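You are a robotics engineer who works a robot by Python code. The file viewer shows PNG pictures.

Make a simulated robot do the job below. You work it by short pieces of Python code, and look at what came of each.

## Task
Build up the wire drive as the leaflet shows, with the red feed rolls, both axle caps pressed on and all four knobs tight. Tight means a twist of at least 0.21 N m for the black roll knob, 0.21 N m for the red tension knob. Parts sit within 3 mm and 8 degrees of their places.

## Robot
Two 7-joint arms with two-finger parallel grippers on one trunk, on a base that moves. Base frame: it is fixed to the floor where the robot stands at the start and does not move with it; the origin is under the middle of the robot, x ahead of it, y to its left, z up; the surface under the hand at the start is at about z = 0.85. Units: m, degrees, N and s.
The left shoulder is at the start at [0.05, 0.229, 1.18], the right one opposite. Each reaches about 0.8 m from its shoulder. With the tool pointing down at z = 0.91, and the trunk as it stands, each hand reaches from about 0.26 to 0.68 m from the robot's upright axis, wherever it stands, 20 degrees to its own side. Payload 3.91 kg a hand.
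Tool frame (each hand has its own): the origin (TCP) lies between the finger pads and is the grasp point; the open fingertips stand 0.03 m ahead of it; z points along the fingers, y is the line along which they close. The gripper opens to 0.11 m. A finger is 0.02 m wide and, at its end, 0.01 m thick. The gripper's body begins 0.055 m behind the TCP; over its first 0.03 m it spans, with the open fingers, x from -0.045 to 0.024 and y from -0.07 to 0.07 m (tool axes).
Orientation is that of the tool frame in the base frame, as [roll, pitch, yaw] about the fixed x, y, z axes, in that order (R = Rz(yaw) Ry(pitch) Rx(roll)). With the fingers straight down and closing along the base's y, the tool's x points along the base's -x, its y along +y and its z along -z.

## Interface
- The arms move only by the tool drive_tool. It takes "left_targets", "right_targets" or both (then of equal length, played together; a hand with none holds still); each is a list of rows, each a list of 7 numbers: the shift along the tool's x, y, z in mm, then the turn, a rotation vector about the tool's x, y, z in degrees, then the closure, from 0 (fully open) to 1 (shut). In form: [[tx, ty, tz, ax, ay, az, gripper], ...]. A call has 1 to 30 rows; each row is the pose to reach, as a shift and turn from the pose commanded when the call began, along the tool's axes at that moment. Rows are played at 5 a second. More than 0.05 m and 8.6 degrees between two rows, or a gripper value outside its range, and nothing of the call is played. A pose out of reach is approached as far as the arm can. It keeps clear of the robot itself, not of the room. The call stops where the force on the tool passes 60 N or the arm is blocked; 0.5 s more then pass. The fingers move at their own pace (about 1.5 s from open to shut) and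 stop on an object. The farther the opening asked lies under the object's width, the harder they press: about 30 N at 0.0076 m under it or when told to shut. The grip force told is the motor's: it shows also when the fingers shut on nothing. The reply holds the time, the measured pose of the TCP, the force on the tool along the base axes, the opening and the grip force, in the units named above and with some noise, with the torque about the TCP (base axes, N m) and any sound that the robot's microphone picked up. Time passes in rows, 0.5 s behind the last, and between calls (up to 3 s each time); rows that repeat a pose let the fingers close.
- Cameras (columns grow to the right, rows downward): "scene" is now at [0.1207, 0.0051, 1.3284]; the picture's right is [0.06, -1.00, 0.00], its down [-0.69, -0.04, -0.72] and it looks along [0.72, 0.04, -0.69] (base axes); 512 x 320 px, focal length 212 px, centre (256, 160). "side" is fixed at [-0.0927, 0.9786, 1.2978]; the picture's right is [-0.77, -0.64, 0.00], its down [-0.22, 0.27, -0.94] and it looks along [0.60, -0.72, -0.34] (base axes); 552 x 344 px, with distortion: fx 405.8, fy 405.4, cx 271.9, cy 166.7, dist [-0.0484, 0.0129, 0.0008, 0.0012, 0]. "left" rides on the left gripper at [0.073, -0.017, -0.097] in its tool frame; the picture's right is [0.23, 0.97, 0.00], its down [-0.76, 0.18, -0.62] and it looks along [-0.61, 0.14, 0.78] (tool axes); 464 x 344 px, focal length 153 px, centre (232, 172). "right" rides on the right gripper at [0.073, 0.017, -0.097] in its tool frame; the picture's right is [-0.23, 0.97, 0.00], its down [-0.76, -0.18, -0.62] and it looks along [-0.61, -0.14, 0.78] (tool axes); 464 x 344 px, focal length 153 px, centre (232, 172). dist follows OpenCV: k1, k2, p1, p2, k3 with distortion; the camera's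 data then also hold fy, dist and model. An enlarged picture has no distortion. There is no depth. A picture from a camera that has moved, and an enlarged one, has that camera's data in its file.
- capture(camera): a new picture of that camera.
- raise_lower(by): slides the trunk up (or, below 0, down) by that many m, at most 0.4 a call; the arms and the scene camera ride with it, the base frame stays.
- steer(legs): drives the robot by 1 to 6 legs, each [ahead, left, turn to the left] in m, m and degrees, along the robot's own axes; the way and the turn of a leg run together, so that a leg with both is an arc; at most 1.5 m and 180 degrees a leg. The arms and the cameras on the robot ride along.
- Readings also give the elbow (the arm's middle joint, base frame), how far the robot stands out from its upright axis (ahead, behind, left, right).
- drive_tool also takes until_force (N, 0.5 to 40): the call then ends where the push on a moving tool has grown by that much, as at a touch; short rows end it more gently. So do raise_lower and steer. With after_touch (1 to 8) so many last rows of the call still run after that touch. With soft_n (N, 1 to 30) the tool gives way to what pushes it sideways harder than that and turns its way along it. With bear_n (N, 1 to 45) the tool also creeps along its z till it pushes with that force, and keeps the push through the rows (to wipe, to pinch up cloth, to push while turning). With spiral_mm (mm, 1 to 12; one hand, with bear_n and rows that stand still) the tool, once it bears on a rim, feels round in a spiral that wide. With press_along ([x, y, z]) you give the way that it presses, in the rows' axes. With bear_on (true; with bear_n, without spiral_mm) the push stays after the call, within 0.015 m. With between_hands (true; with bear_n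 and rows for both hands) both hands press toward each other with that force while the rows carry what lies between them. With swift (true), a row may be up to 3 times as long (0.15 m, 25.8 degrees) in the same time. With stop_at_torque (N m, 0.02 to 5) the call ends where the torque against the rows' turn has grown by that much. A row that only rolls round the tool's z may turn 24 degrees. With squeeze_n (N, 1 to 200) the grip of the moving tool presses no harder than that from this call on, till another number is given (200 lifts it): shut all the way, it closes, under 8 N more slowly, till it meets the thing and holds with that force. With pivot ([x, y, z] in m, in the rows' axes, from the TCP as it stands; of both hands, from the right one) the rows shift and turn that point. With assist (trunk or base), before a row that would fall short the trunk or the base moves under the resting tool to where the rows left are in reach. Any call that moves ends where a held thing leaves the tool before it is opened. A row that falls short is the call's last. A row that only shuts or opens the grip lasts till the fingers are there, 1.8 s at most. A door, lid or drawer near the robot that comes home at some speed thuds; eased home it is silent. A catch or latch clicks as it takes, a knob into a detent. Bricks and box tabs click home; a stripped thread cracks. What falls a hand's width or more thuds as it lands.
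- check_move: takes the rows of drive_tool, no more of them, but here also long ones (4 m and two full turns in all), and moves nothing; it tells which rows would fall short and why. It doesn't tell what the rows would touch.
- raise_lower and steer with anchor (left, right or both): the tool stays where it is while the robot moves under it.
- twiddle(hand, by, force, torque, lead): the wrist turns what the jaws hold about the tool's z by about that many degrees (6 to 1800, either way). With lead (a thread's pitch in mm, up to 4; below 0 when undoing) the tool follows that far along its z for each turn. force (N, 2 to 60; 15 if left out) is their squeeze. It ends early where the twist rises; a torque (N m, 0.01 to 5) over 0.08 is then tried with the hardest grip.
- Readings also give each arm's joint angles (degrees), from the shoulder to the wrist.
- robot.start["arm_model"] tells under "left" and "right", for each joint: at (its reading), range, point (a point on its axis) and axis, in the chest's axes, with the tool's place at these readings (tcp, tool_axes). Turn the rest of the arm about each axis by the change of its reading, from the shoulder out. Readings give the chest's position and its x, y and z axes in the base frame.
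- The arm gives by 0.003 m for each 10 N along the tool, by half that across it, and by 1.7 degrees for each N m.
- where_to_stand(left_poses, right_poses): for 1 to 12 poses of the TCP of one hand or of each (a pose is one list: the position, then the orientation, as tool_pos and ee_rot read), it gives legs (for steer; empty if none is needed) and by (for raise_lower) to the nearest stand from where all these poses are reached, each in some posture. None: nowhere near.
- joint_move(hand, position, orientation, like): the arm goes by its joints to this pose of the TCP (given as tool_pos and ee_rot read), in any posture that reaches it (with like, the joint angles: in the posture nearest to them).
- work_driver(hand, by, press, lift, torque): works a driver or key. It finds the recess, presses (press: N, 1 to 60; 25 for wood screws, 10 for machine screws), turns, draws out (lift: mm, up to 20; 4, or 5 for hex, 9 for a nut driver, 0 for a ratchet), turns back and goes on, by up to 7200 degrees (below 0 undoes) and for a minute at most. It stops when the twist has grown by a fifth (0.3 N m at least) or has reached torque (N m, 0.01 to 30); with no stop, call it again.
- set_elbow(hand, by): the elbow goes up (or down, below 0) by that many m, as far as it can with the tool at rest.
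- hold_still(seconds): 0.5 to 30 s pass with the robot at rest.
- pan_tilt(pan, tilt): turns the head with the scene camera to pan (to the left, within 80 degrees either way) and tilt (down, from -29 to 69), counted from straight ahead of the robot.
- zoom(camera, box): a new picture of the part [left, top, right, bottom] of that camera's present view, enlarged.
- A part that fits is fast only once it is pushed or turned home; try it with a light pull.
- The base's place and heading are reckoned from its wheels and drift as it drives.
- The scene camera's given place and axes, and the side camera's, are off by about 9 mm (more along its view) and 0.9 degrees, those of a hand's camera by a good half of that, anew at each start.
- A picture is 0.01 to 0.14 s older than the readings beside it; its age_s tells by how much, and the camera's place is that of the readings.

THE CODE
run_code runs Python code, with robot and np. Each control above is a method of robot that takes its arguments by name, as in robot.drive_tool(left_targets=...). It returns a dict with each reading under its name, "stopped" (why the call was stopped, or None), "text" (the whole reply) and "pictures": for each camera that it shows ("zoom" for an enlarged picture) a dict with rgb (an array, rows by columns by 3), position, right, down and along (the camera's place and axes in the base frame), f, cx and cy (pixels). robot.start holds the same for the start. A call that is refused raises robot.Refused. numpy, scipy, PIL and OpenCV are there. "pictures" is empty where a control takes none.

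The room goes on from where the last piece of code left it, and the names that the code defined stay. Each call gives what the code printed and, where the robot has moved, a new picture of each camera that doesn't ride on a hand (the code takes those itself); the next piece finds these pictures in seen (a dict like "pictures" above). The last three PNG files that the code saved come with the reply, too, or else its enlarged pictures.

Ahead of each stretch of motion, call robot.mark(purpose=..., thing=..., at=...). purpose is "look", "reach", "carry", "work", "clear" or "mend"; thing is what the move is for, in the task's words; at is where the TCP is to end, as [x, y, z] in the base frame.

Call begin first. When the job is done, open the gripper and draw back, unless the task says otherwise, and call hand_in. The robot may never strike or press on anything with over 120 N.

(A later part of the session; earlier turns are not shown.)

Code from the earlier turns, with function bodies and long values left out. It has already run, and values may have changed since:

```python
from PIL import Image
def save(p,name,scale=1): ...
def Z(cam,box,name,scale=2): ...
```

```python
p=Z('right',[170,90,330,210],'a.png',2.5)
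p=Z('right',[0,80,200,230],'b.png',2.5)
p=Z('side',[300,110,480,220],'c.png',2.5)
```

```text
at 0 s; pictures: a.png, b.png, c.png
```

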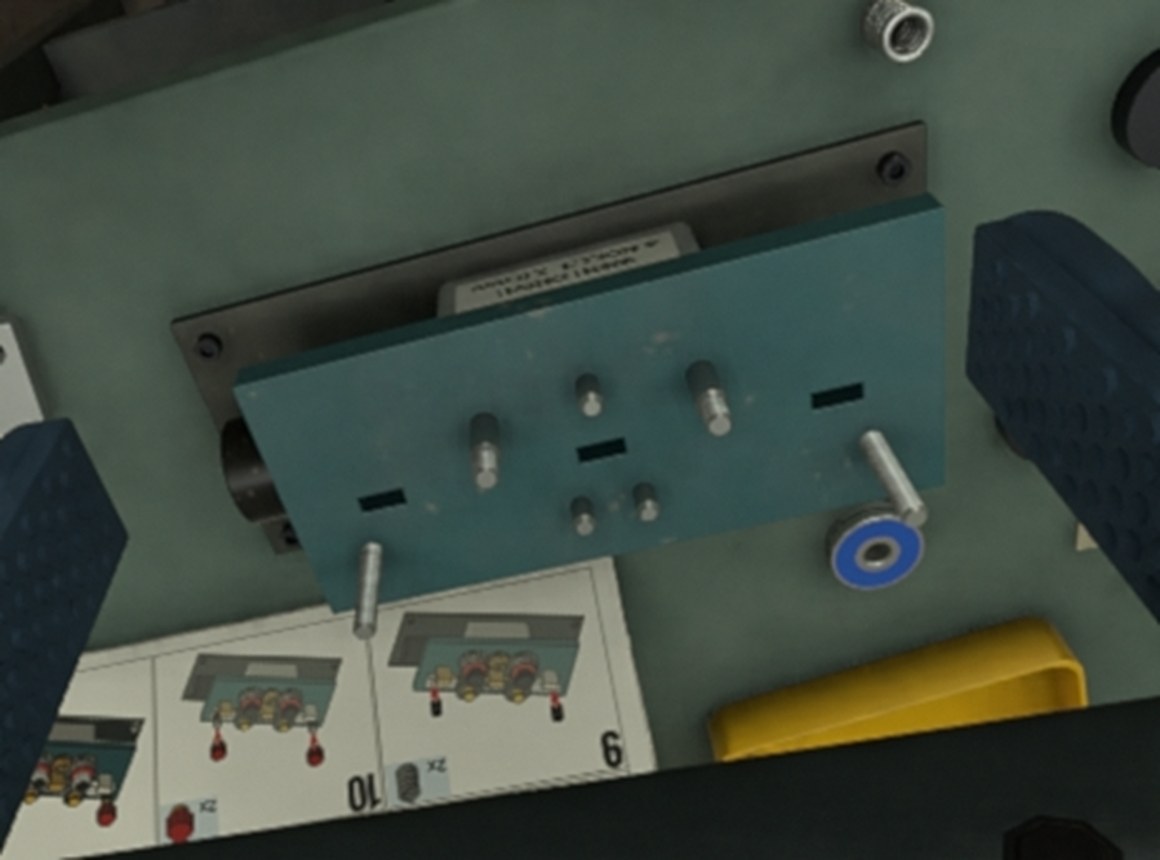

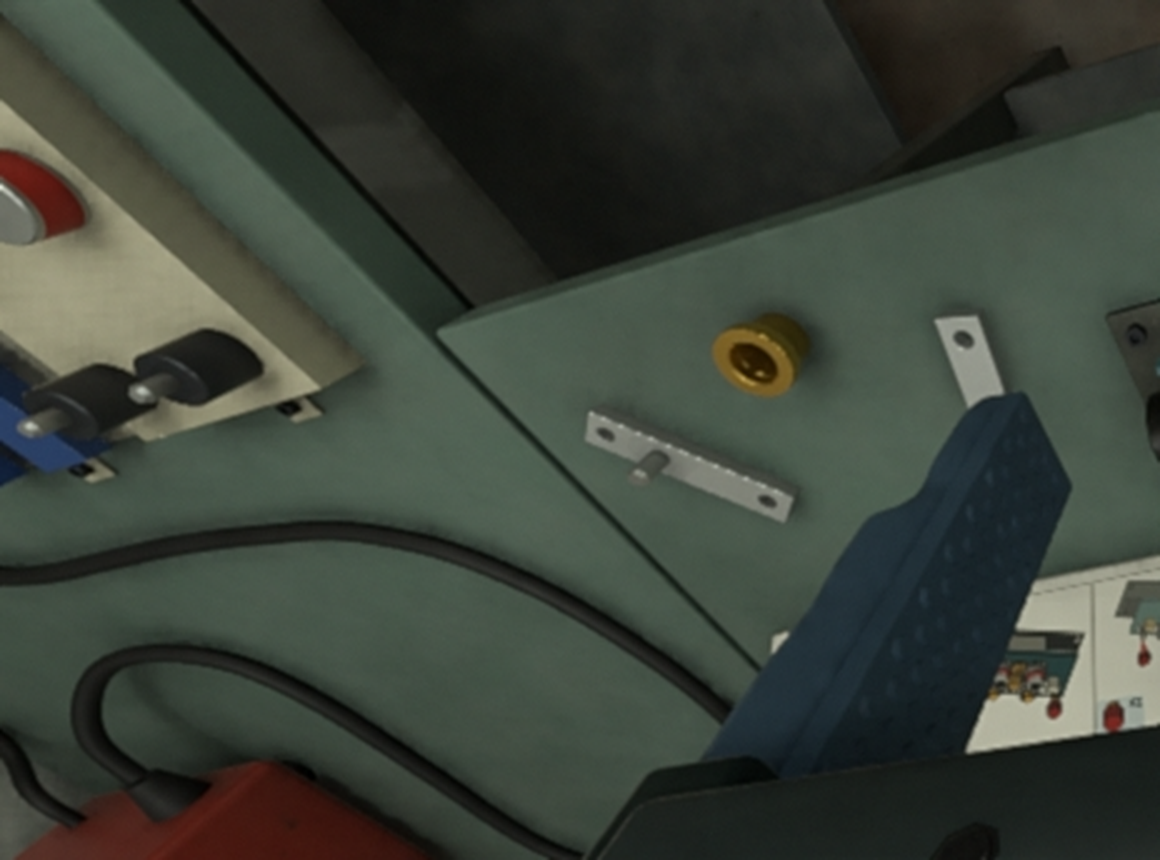

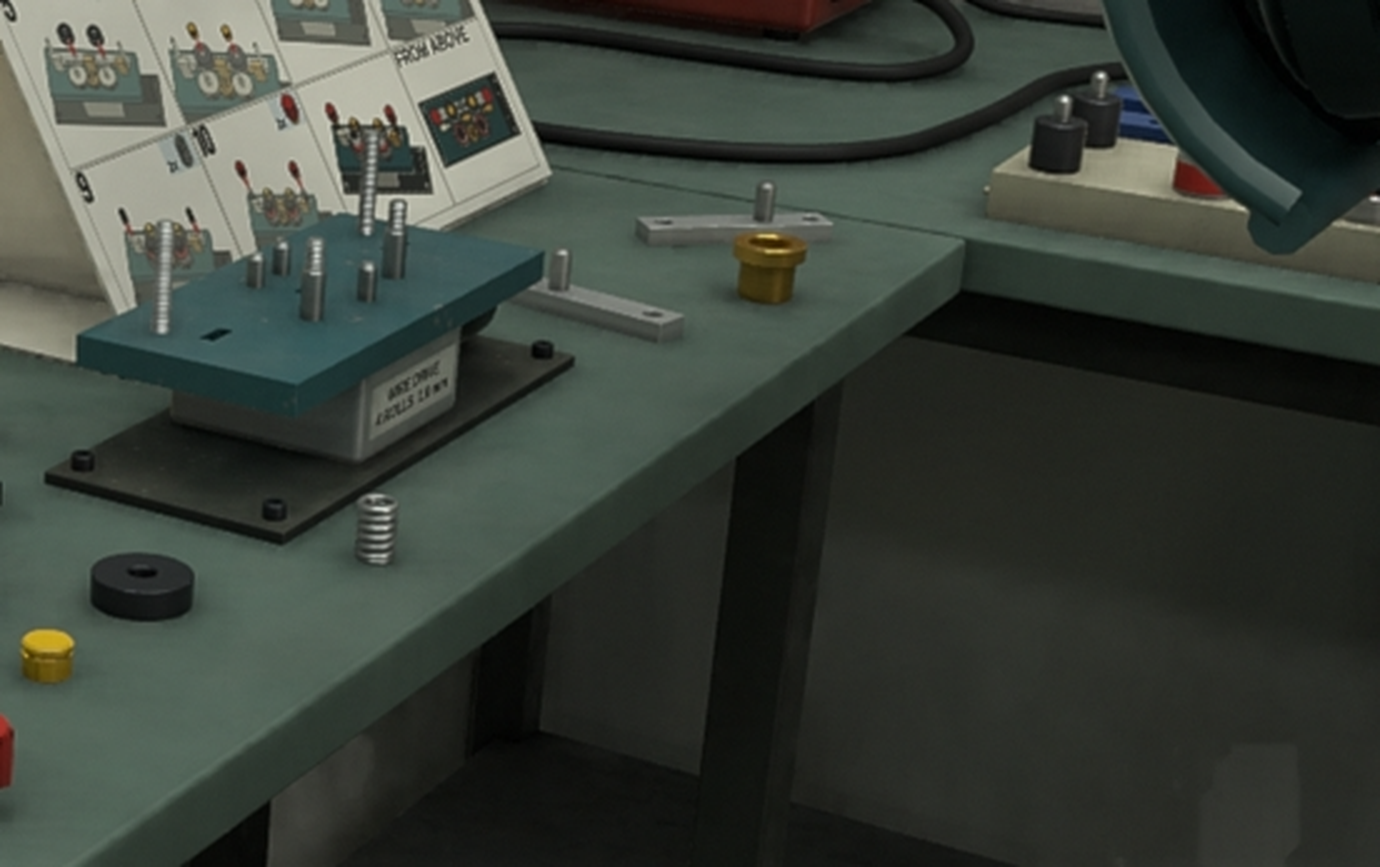

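```python
from scipy.spatial.transform import Rotation as Rot
import cv2
np.set_printoptions(precision=4,suppress=True)
def ray(p,u,v):
    d=np.array(p['right'])*(u-p['cx'])/p['f']+np.array(p['down'])*(v-p['cy'])/p.get('fy',p['f'])+np.array(p['along'])
    return np.array(p['position']),d/np.linalg.norm(d)
def onz(p,u,v,z):
    o,d=ray(p,u,v); return o+d*(z-o[2])/d[2]
def proj(p,X):
    q=np.array(X)-np.array(p['position']); w=q@np.array(p['along'])
    return np.array([p['cx']+p['f']*(q@np.array(p['right']))/w,p['cy']+p.get('fy',p['f'])*(q@np.array(p['down']))/w])
def tri(*rays):
    A=np.zeros((3,3));b=np.zeros(3)
    for o,d in rays:
        M=np.eye(3)-np.outer(d,d);A+=M;b+=M@o
    X=np.linalg.solve(A,b)
    return X,[round(np.linalg.norm(np.cross(X-o,d))*1000,1) for o,d in rays]
S=robot.capture(camera='scene')['pictures']['scene']
for n,(u,v) in dict(gearA=(54,161),gearB=(42,184),bknob=(6,203),rknob1=(41,204),cap1=(82,203),rknob2=(155,204),cap2=(200,195),pr1=(227,193),pr2=(242,166),red1=(147,170),red2=(218,138),spring1=(259,211),lever1=(378,195),lever2=(439,197),bush=(418,211),edge=(256,228),wall=(200,116),leafL=(296,158),leafR=(428,168),tube=(214,171)).items():
    print(n,onz(S,u,v,0.853))
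p=Z('scene',[270,95,330,160],'a.png',2.5)
p=Z('side',[255,110,315,160],'b.png',2.5)
p=Z('side',[0,80,130,260],'c.png',2.5)
```

```text
gearA [0.577  0.6854 0.853 ]
gearB [0.4825 0.6484 0.853 ]
bknob [0.414 0.693 0.853]
rknob1 [0.4162 0.5967 0.853 ]
cap1 [0.4254 0.4895 0.853 ]
rknob2 [0.4332 0.2928 0.853 ]
cap2 [0.4693 0.1802 0.853 ]
pr1 [0.4804 0.1065 0.853 ]
pr2 [0.5885 0.0757 0.853 ]
red1 [0.5546 0.3678 0.853 ]
red2 [0.7267 0.178  0.853 ]
spring1 [0.4272 0.0145 0.853 ]
lever1 [ 0.497  -0.3124  0.853 ]
lever2 [ 0.4995 -0.4774  0.853 ]
bush [ 0.4504 -0.3977  0.853 ]
edge [0.379  0.0196 0.853 ]
wall [0.8699 0.2804 0.853 ]
leafL [ 0.6352 -0.0976  0.853 ]
leafR [ 0.6123 -0.5062  0.853 ]
tube [0.562  0.1596 0.853 ]
at 0 s; pictures: a.png, b.png, c.png
```

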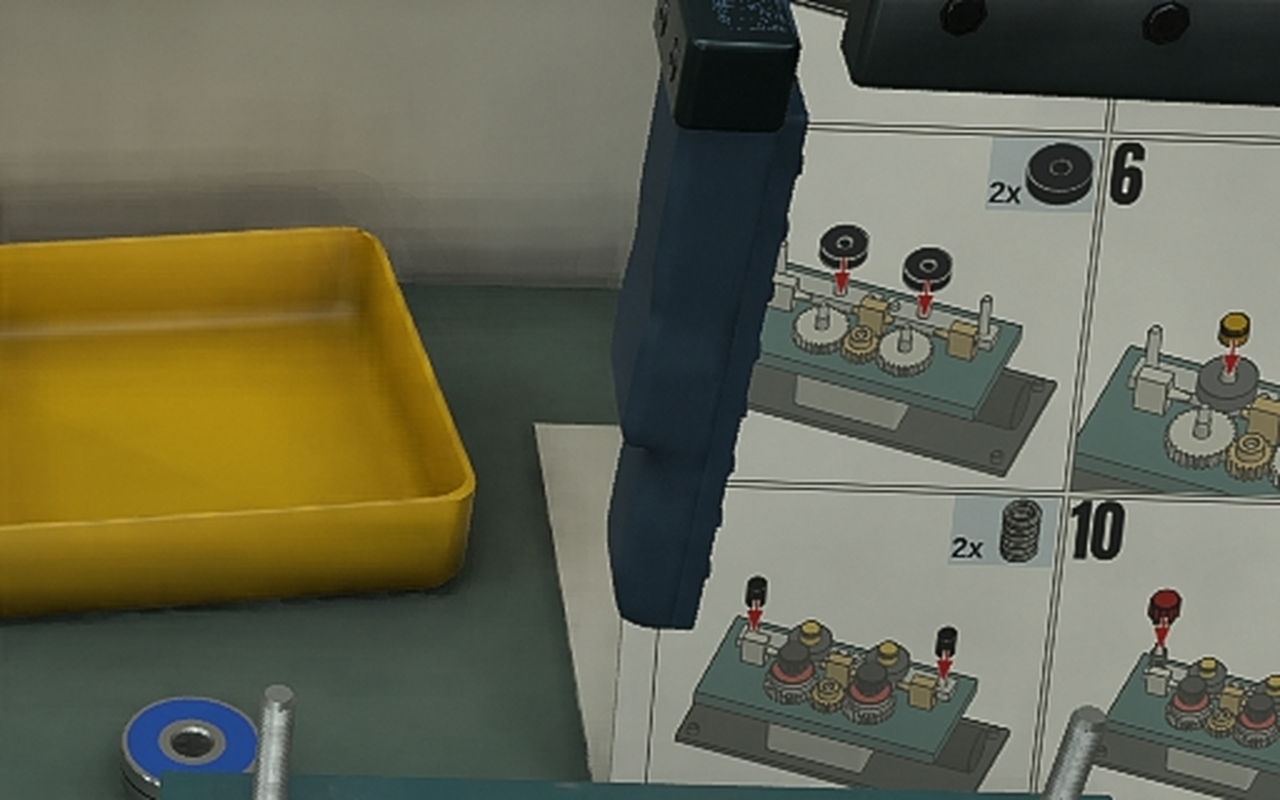

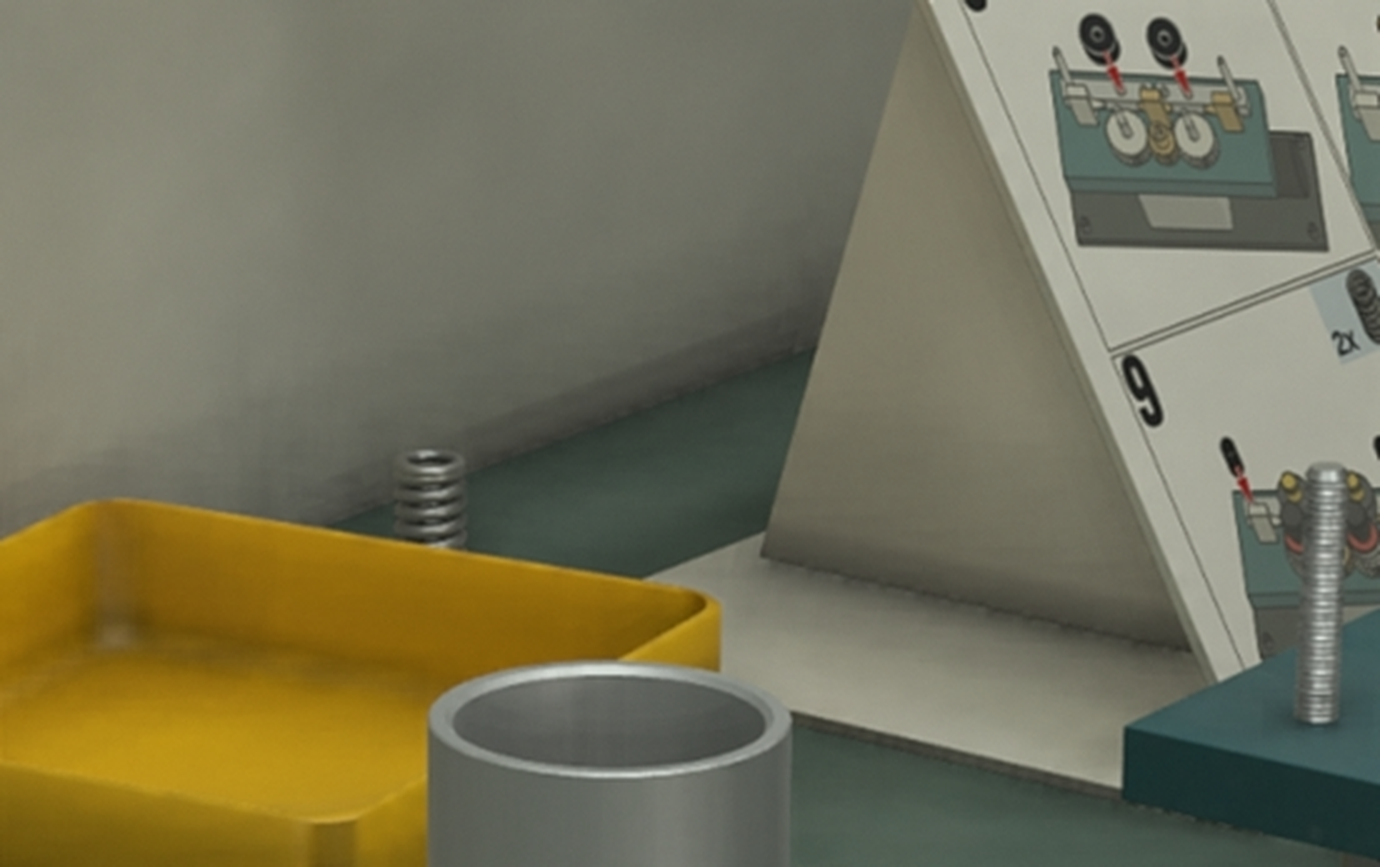

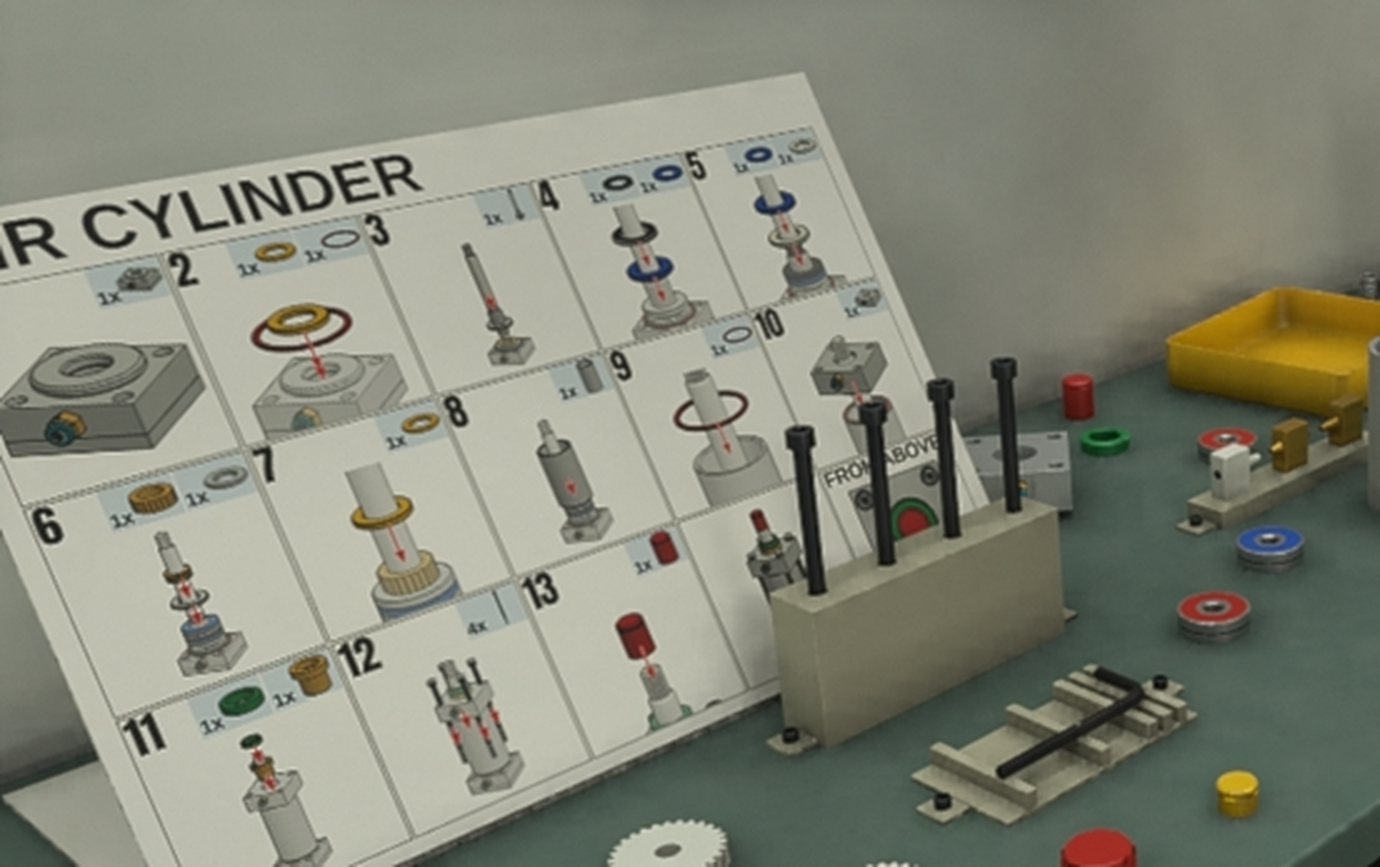

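```python
from PIL import ImageDraw
def Rof(rpy): return Rot.from_euler('xyz',rpy,degrees=True).as_matrix()
st=robot.start
def mark_pts(p,pts,name,scale=2,col=(255,0,0)):
    im=Image.fromarray(np.asarray(p['rgb']).astype(np.uint8)); im=im.resize((int(im.width*scale),int(im.height*scale)),Image.LANCZOS)
    d=ImageDraw.Draw(im)
    for X in pts:
        u,v=(proj(p,X)+0.0)*scale
        d.line([u-6,v,u+6,v],fill=col); d.line([u,v-6,u,v+6],fill=col)
    im.save(name)
for h,nm in(('left','a.png'),('right','b.png')):
    T=np.array(st[h+'_tool_pos']);R=Rof(st[h+'_ee_rot'])
    pts=[T+R@np.array([sx*0.01,sy*0.055,z]) for sx in(-1,1) for sy in(-1,1) for z in(0.03,0)]
    p=robot.zoom(camera=h,box=[130,100,350,265])['pictures']['zoom']
    mark_pts(p,pts,nm,3)
    print({k:v for k,v in p.items() if k!='rgb'})
    print(R.T@(p['position']-T),R.T@p['right'],R.T@p['down'],R.T@p['along'])
print(st['text'])
```

```text
{'position': array([0.2166, 0.1827, 1.2974]), 'right': array([-0.226 ,  0.9741, -0.    ]), 'down': array([0.7634, 0.1771, 0.6212]), 'along': array([ 0.6052,  0.1403, -0.7837]), 'f': 319.1, 'cx': 215.3, 'cy': 150.1, 'age_s': 0.026}
[ 0.0733 -0.017  -0.0966] [ 0.2243  0.9745 -0.    ] [-0.7637  0.1758 -0.6212] [-0.6054  0.1392  0.7837]
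{'position': array([ 0.3253, -0.1014,  1.2361]), 'right': array([0.2276, 0.9738, 0.001 ]), 'down': array([ 0.7615, -0.1786,  0.623 ]), 'along': array([ 0.6069, -0.141 , -0.7822]), 'f': 319.1, 'cx': 215.3, 'cy': 150.1, 'age_s': 0.024}
[ 0.0728  0.0172 -0.0981] [-0.2276  0.9738 -0.0006] [-0.7626 -0.1786 -0.6217] [-0.6055 -0.141   0.7833]
clock: 0.0
left_tool_pos: [0.2899, 0.1998, 1.2008]
left_ee_rot: [-180.0, 0.0, -179.9]
left_wrist_force: [0.0, 0.7, 0.1]
left_torque: [0.04, 0.02, 0.01]
left_grip_width: 0.1098
left_finger_force: 0.0
left_joint angles: [-13.7, 133.1, 49.0, 124.2, -40.1, 86.5, -123.0]
left_elbow: [0.1178, 0.4472, 1.391]
right_tool_pos: [0.3983, -0.1186, 1.1381]
right_ee_rot: [180.0, 0.1, 180.0]
right_wrist_force: [-0.7, -0.2, -0.3]
right_torque: [-0.04, 0.0, 0.0]
right_grip_width: 0.1101
right_finger_force: 0.0
right_joint angles: [92.0, 32.2, -64.2, 107.1, -79.7, 115.0, -102.5]
right_elbow: [0.3231, -0.3776, 1.1976]
trunk travel left (down, up): [-0.4, 0.103]
robot x, y, heading: [-0.0053, -0.002, 0.1]
stands out: [0.444, 0.295, 0.516, 0.447]
chest position: [-0.0013, 0.0014, 1.1798]
chest axes: [[1.0, 0.0, 0.0], [0.0, 1.0, 0.0], [0.0, 0.0, 1.0]]
head pan, tilt: [3.2, 43.6]
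at 0 s; pictures: a.png, b.png
```

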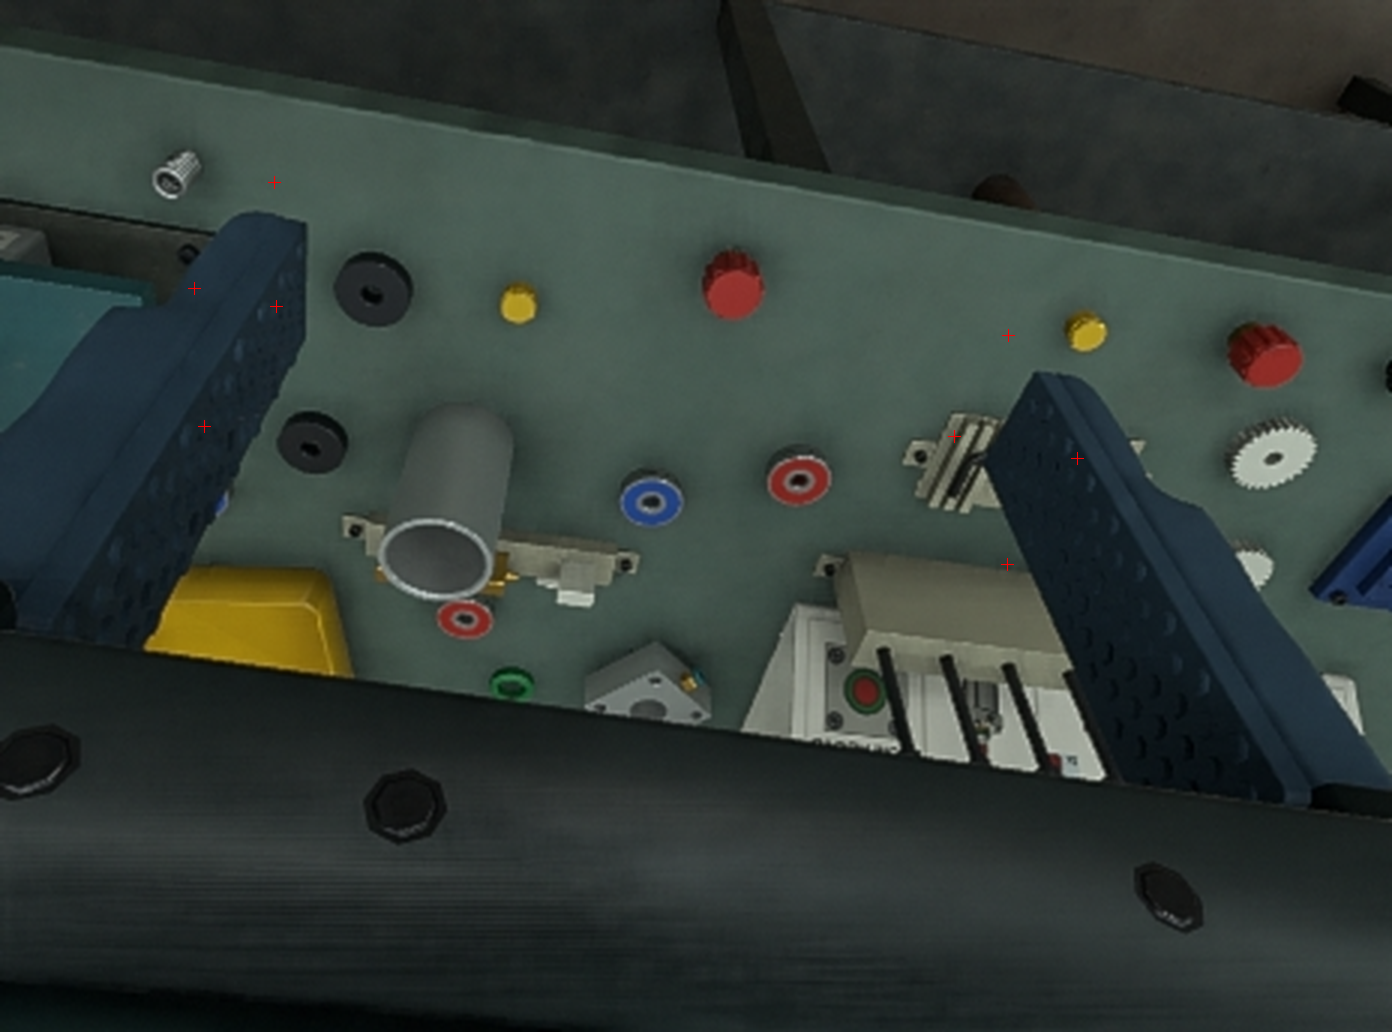

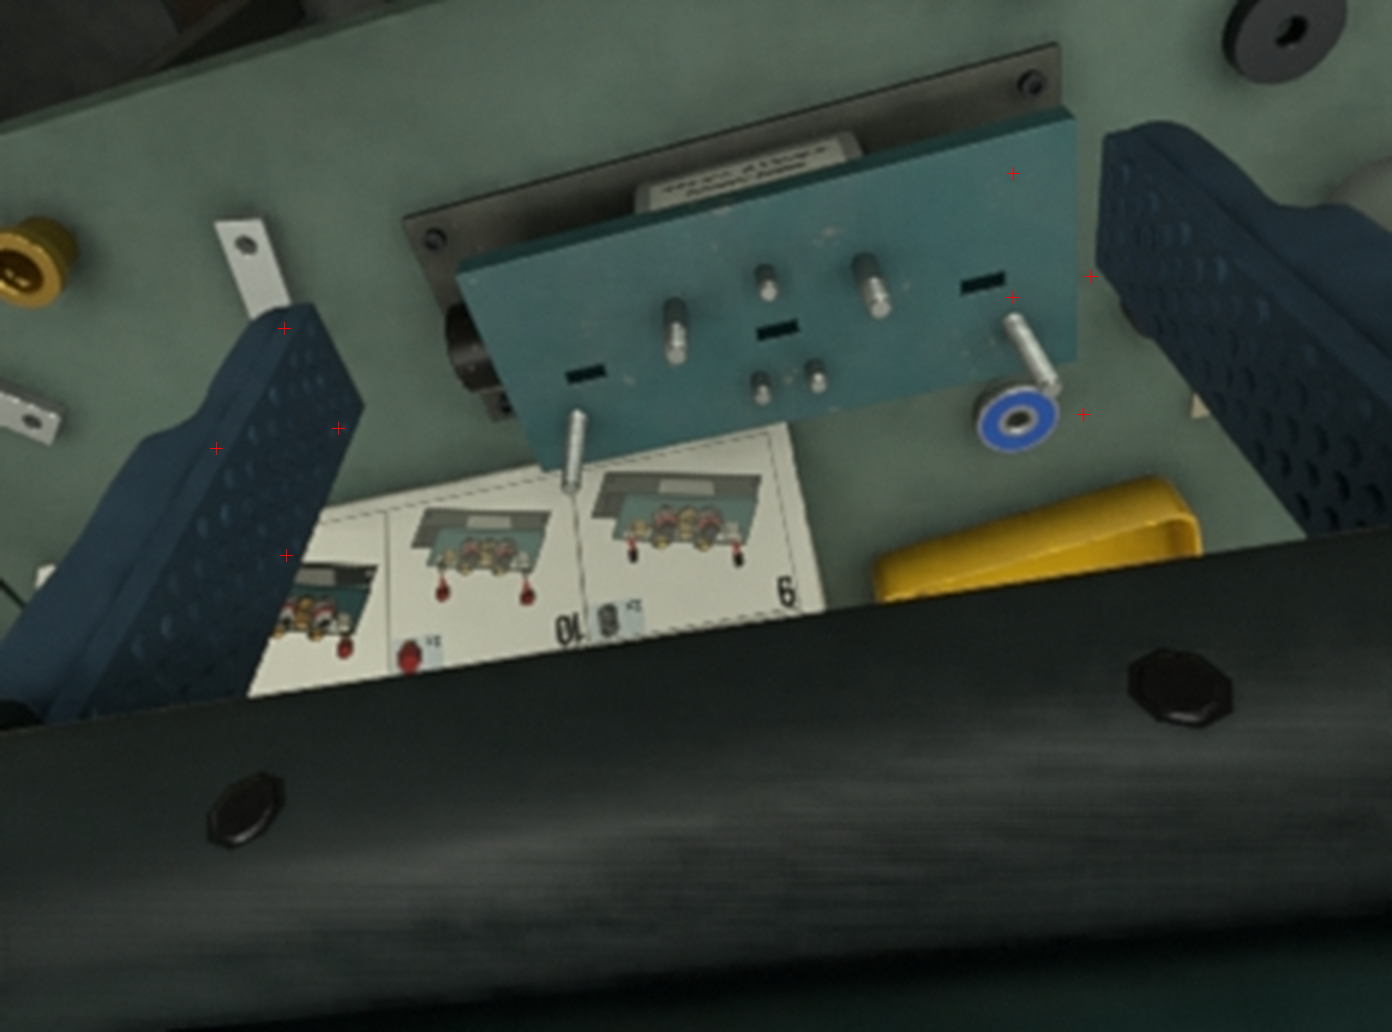

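```python
r=robot.capture(camera='right'); print(r.keys()); print(r['text'])
for i in range(5):
    r=robot.capture(camera='right'); p=r['pictures']['right']; print(p['position'],p['along'],p['right'],r.get('right_tool_pos'),r.get('right_ee_rot'),r.get('clock'))
for i in range(3):
    r=robot.capture(camera='scene'); p=r['pictures']['scene']; print(p['position'],p['along'])
r=robot.check_move(left_targets=[[0,0,0,0,0,0,0]]); print(r)
r=robot.capture(camera='side'); print({k:v for k,v in r['pictures']['side'].items() if k!='rgb'})
```

```text
dict_keys(['stopped', 'text', 'taken', 'pictures'])
taken
[ 0.3253 -0.1014  1.2361] [ 0.6069 -0.141  -0.7822] [0.2276 0.9738 0.001 ] None None None
[ 0.3253 -0.1014  1.2361] [ 0.6069 -0.141  -0.7822] [0.2276 0.9738 0.001 ] None None None
[ 0.3253 -0.1014  1.2361] [ 0.6069 -0.141  -0.7822] [0.2276 0.9738 0.001 ] None None None
[ 0.3253 -0.1014  1.2361] [ 0.6069 -0.141  -0.7822] [0.2276 0.9738 0.001 ] None None None
[ 0.3253 -0.1014  1.2361] [ 0.6069 -0.141  -0.7822] [0.2276 0.9738 0.001 ] None None None
[0.1207 0.0051 1.3284] [ 0.7225  0.0406 -0.6902]
[0.1207 0.0051 1.3284] [ 0.7225  0.0406 -0.6902]
[0.1207 0.0051 1.3284] [ 0.7225  0.0406 -0.6902]
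{'stopped': None, 'text': 'every row is in reach', 'every row is in reach': '', 'pictures': {}}
{'position': array([-0.0927,  0.9786,  1.2978]), 'right': array([-0.7716, -0.6361,  0.    ]), 'down': array([-0.2194,  0.2661, -0.9386]), 'along': array([ 0.597 , -0.7243, -0.3449]), 'f': 405.8, 'cx': 271.9, 'cy': 166.7, 'fy': 405.4, 'dist': array([-0.0484,  0.0129,  0.0008,  0.0012,  0.    ]), 'model': 'radial', 'age_s': 0.05}
at 0 s; pictures: scene, side
```

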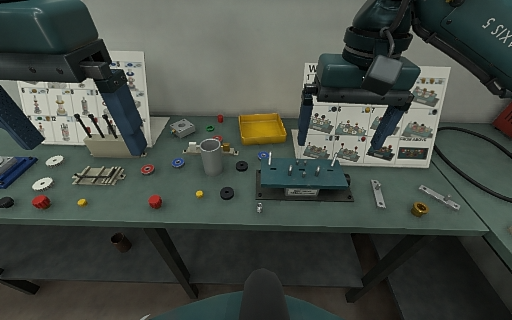

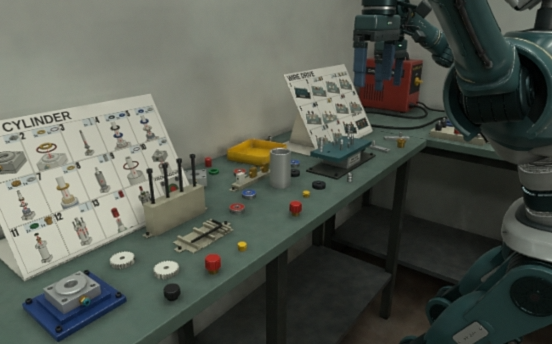

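```python
PICS=[]; STATION=0
def shot(cam,box,name=None,scale=None):
    p=dict(robot.zoom(camera=cam,box=[float(b) for b in box])['pictures']['zoom'])
    p['cam']=cam;p['st']=STATION;p['id']=len(PICS);p['box']=box
    p['scale']=scale or (3 if cam in('left','right') else 2.5)
    PICS.append(p)
    if name: save(p,name,p['scale']); print(name,'= pic',p['id'],cam,'f',p['f'])
    return p
shot('scene',[252,144,358,210],'a.png')
shot('right',[198,112,306,192],'b.png')
shot('side',[302,126,382,176],'c.png');
```

```text
a.png = pic 0 scene f 1023.2
b.png = pic 1 right f 657.6
c.png = pic 2 side f 2787.4
at 0 s; pictures: a.png, b.png, c.png
```

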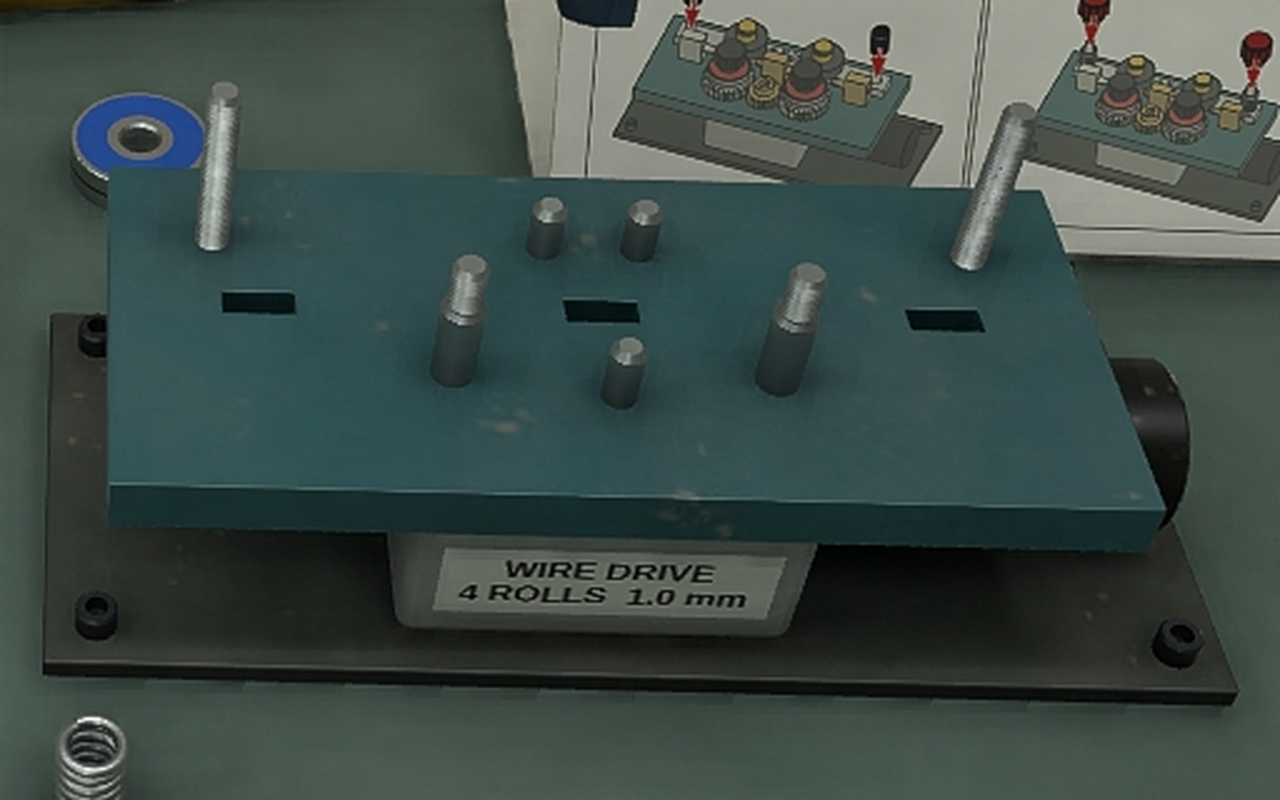

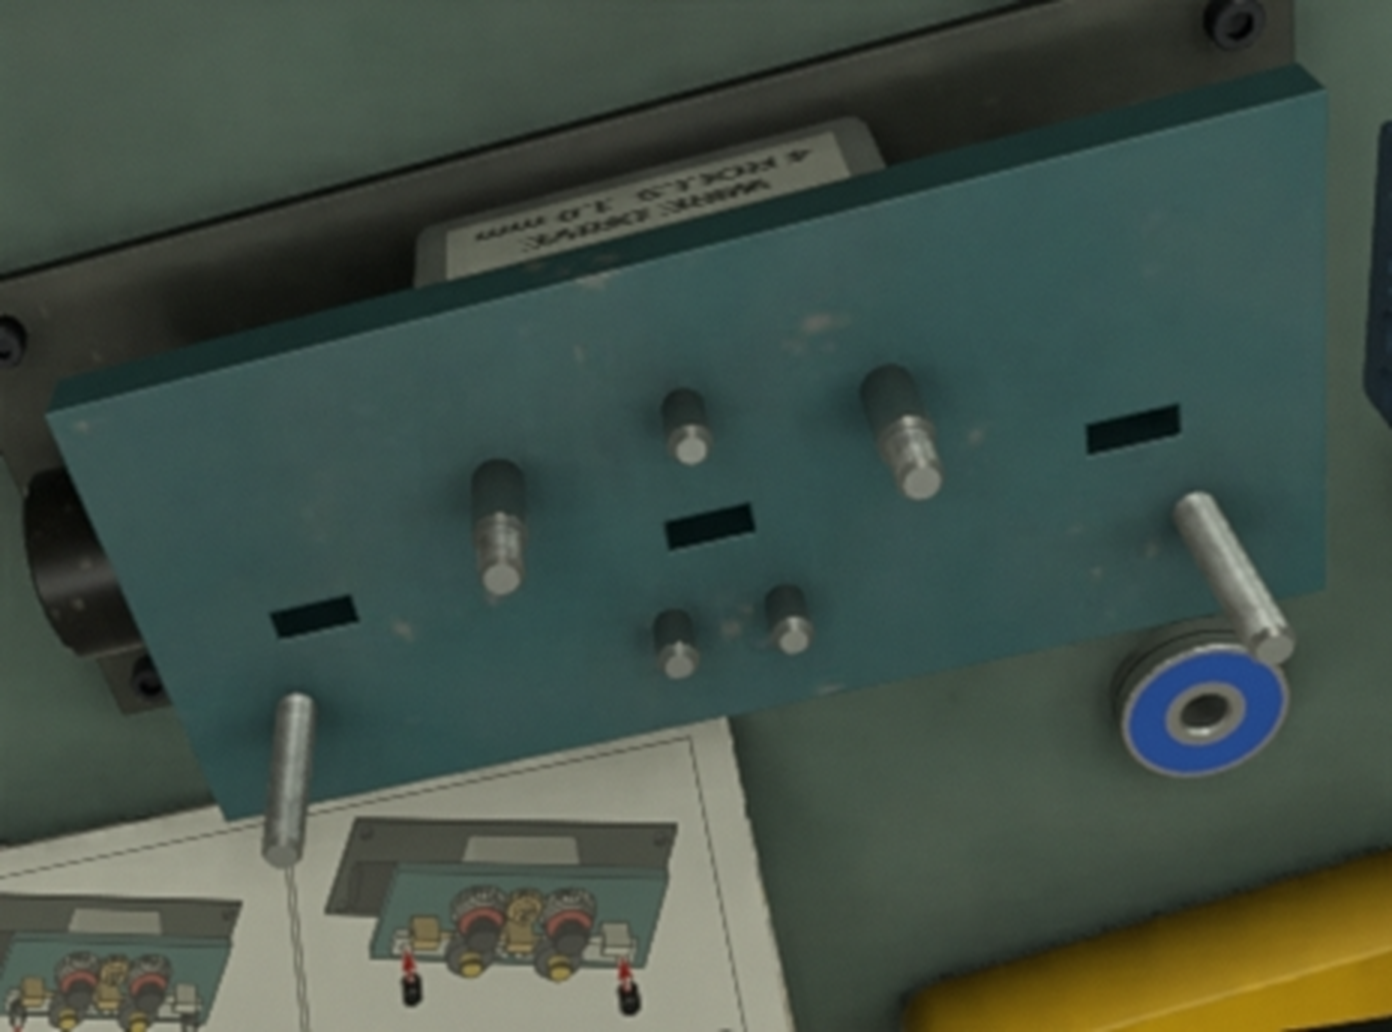

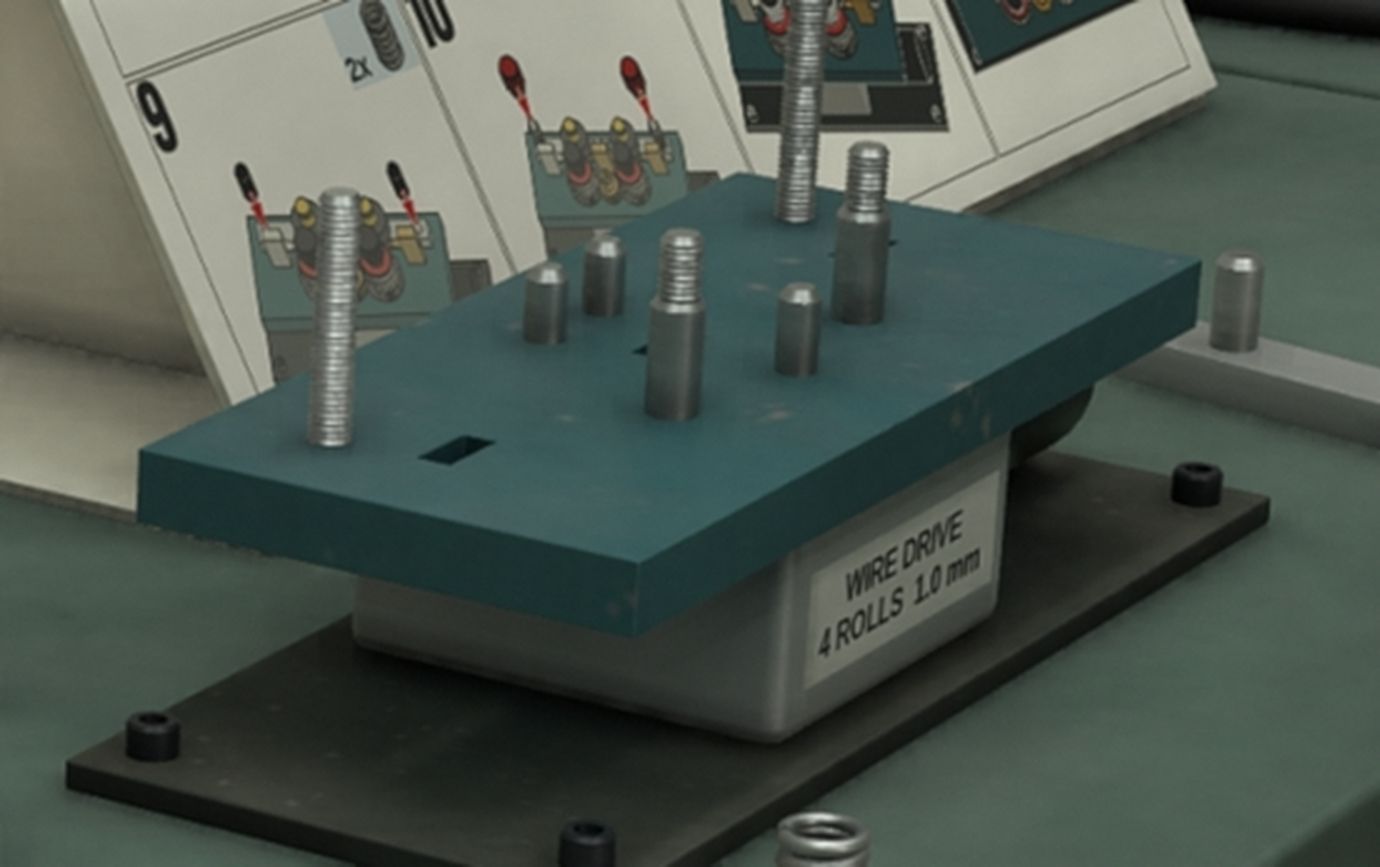

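```python
OBS=[]
def add(pid,**kw):
    s=PICS[pid]['scale']
    for k,(u,v) in kw.items(): OBS.append((pid,k,u/s,v/s))
add(0,pFL=(109,485),pFR=(1164,510),pBL=(108,168),pBR=(1041,191),pFLb=(109,525),pFRb=(1146,551),studL=(225,91),studR=(1020,112),shL=(470,265),shR=(808,274),pin=(628,346),pvL=(549,206),pvR=(645,209),
 sLBL=(222,292),sLBR=(295,293),sLFL=(222,313),sLFR=(297,314),sMBL=(563,299),sMBR=(637,301),sMFL=(566,321),sMFR=(641,323),sRBL=(905,309),sRBR=(978,311),sRFL=(911,330),sRFR=(986,332),boltFL=(96,603),boltFR=(1179,632),blue2=(138,137))
add(1,pFL=(1327,91),pFR=(47,414),pBL=(1325,590),pBR=(227,821),pFLb=(1297,62),pFRb=(61,381),studL=(1276,646),studR=(283,852),shL=(921,482),shR=(501,577),pin=(691,450),pvL=(793,640),pvR=(679,664),
 sLFL=(1181,404),sLFR=(1086,425),sLBL=(1181,434),sLBR=(1089,455),sMFL=(751,502),sMFR=(665,523),sMBL=(756,530),sMBR=(671,551),sRFL=(351,595),sRFR=(270,613),sRBL=(359,621),sRBR=(279,639),boltFL=(1239,23),blue2=(1205,712))
add(2,pFL=(638,563),pBL=(140,450),pBR=(739,172),pFR=(1201,261),pFLb=(636,637),pFRb=(1197,326),studL=(341,193),shL=(682,234),shR=(867,146),pin=(800,287),pvL=(548,266),pvR=(605,238),boltFL=(588,830),boltFR=(1197,470),sLBL=(419,459),sLFL=(451,464),sLFR=(496,441),sLBR=(464,435))
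shot('scene',[135,128,265,212],'a.png')
shot('left',[150,120,275,213],'b.png')
shot('side',[205,145,330,223],'c.png');
```

```text
a.png = pic 3 scene f 807.0
b.png = pic 4 left f 566.2
c.png = pic 5 side f 1788.7
at 0 s; pictures: a.png, b.png, c.png
```

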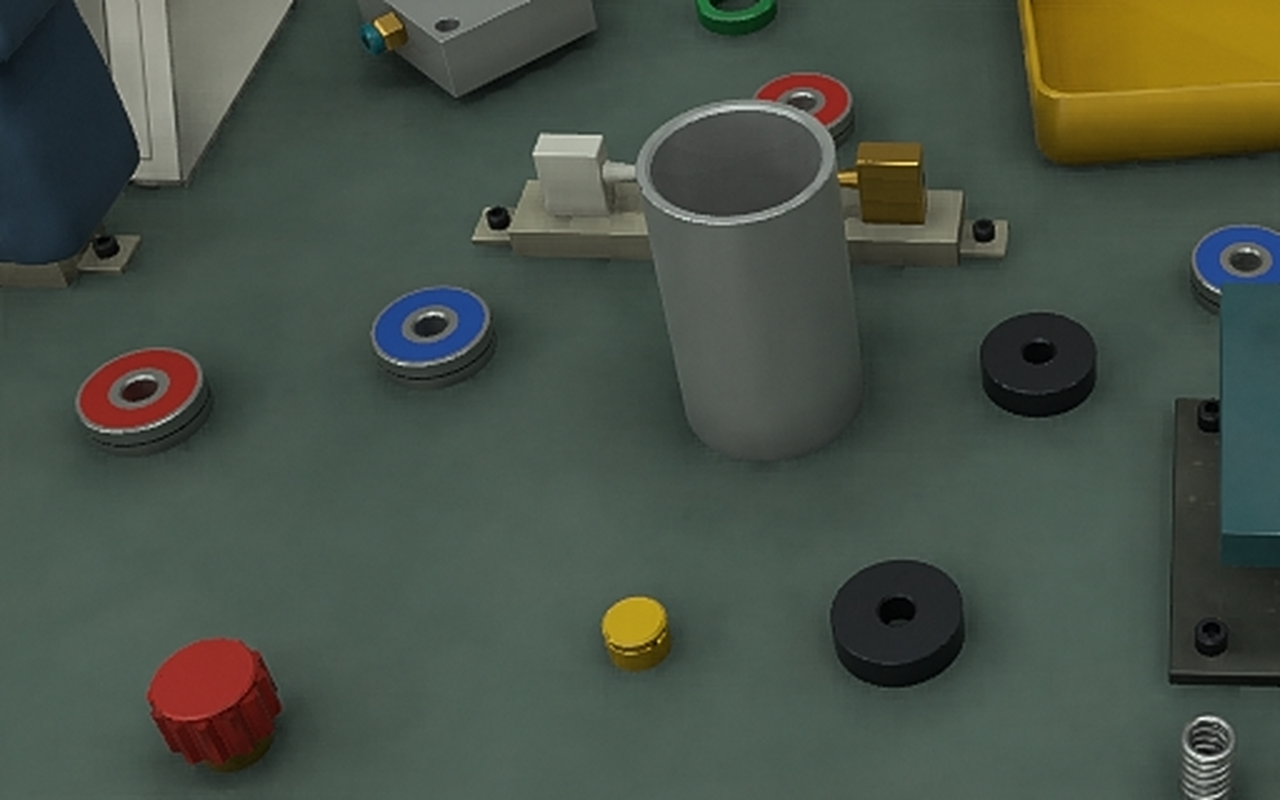

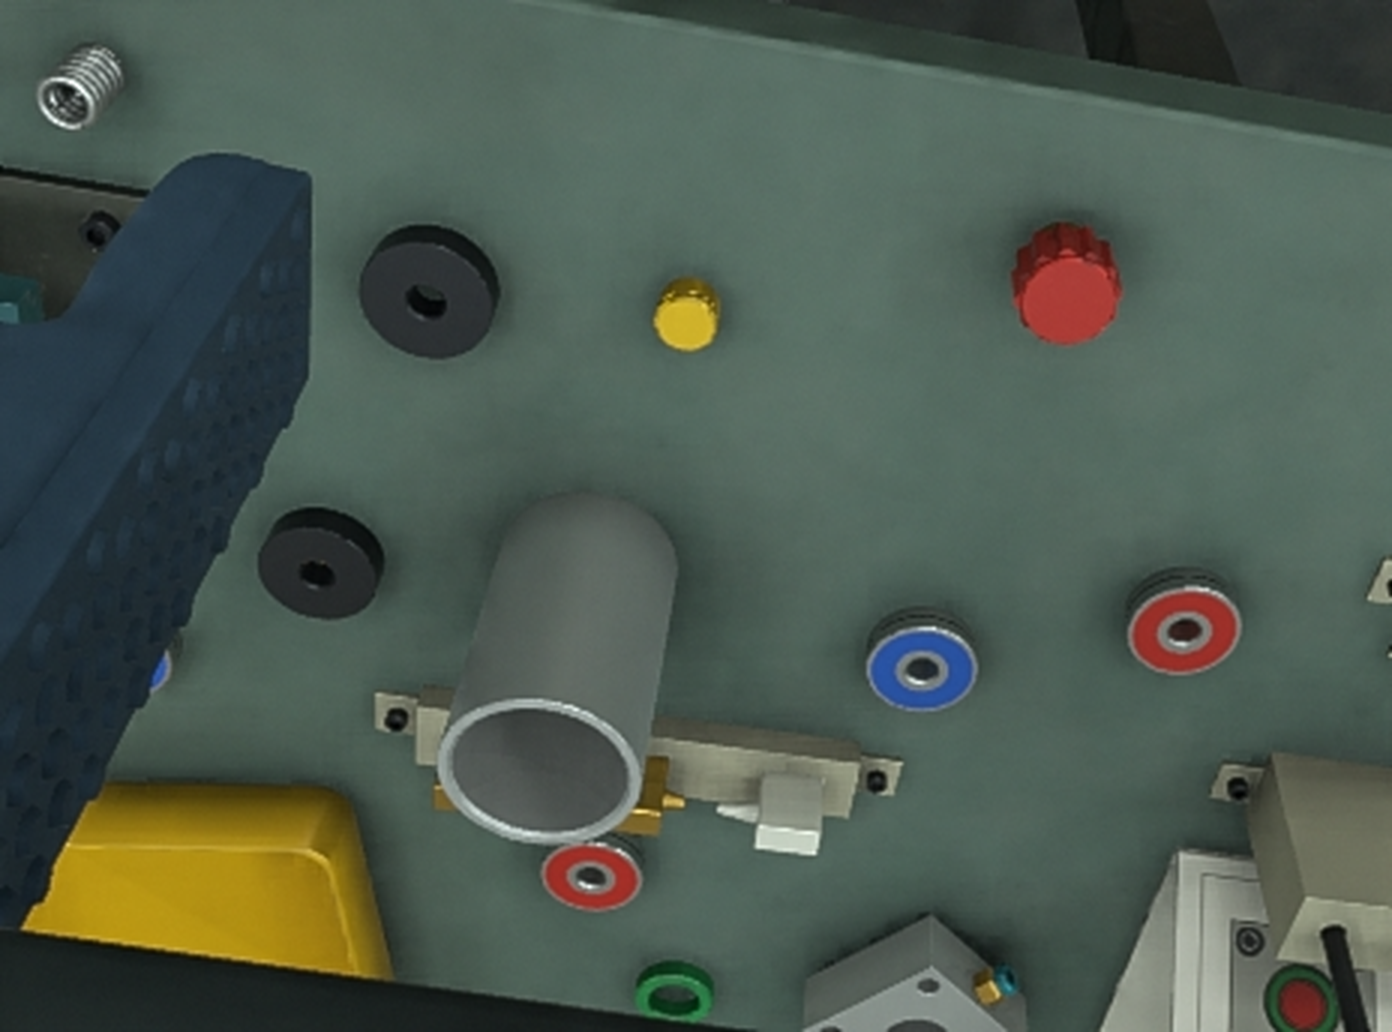

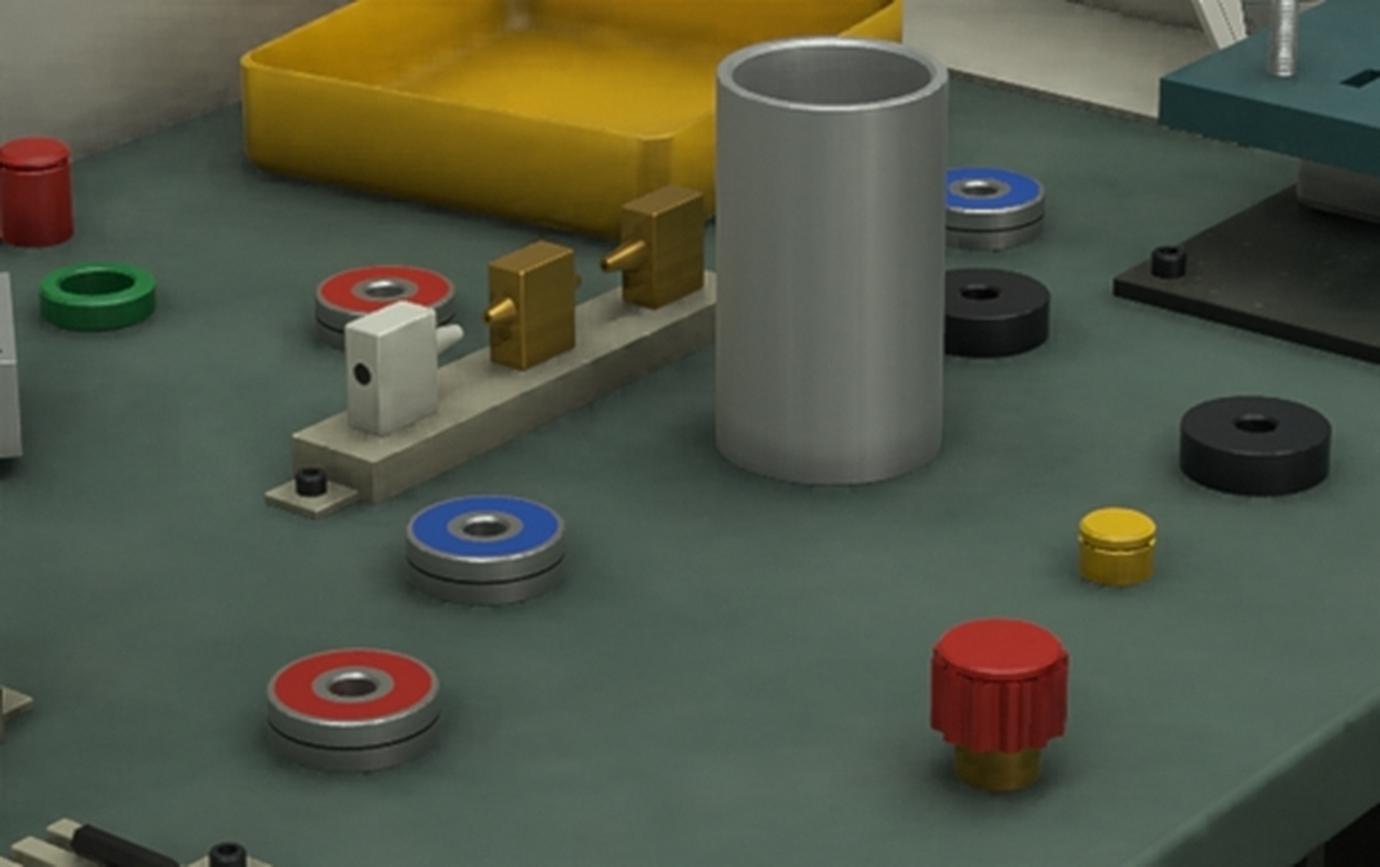

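```python
shot('scene',[0,145,110,214],'a.png')
shot('left',[280,135,380,209],'b.png')
shot('side',[100,215,255,312],'c.png');
```

```text
a.png = pic 6 scene f 982.4
b.png = pic 7 left f 710.2
c.png = pic 8 side f 1418.9
at 0 s; pictures: a.png, b.png, c.png
```

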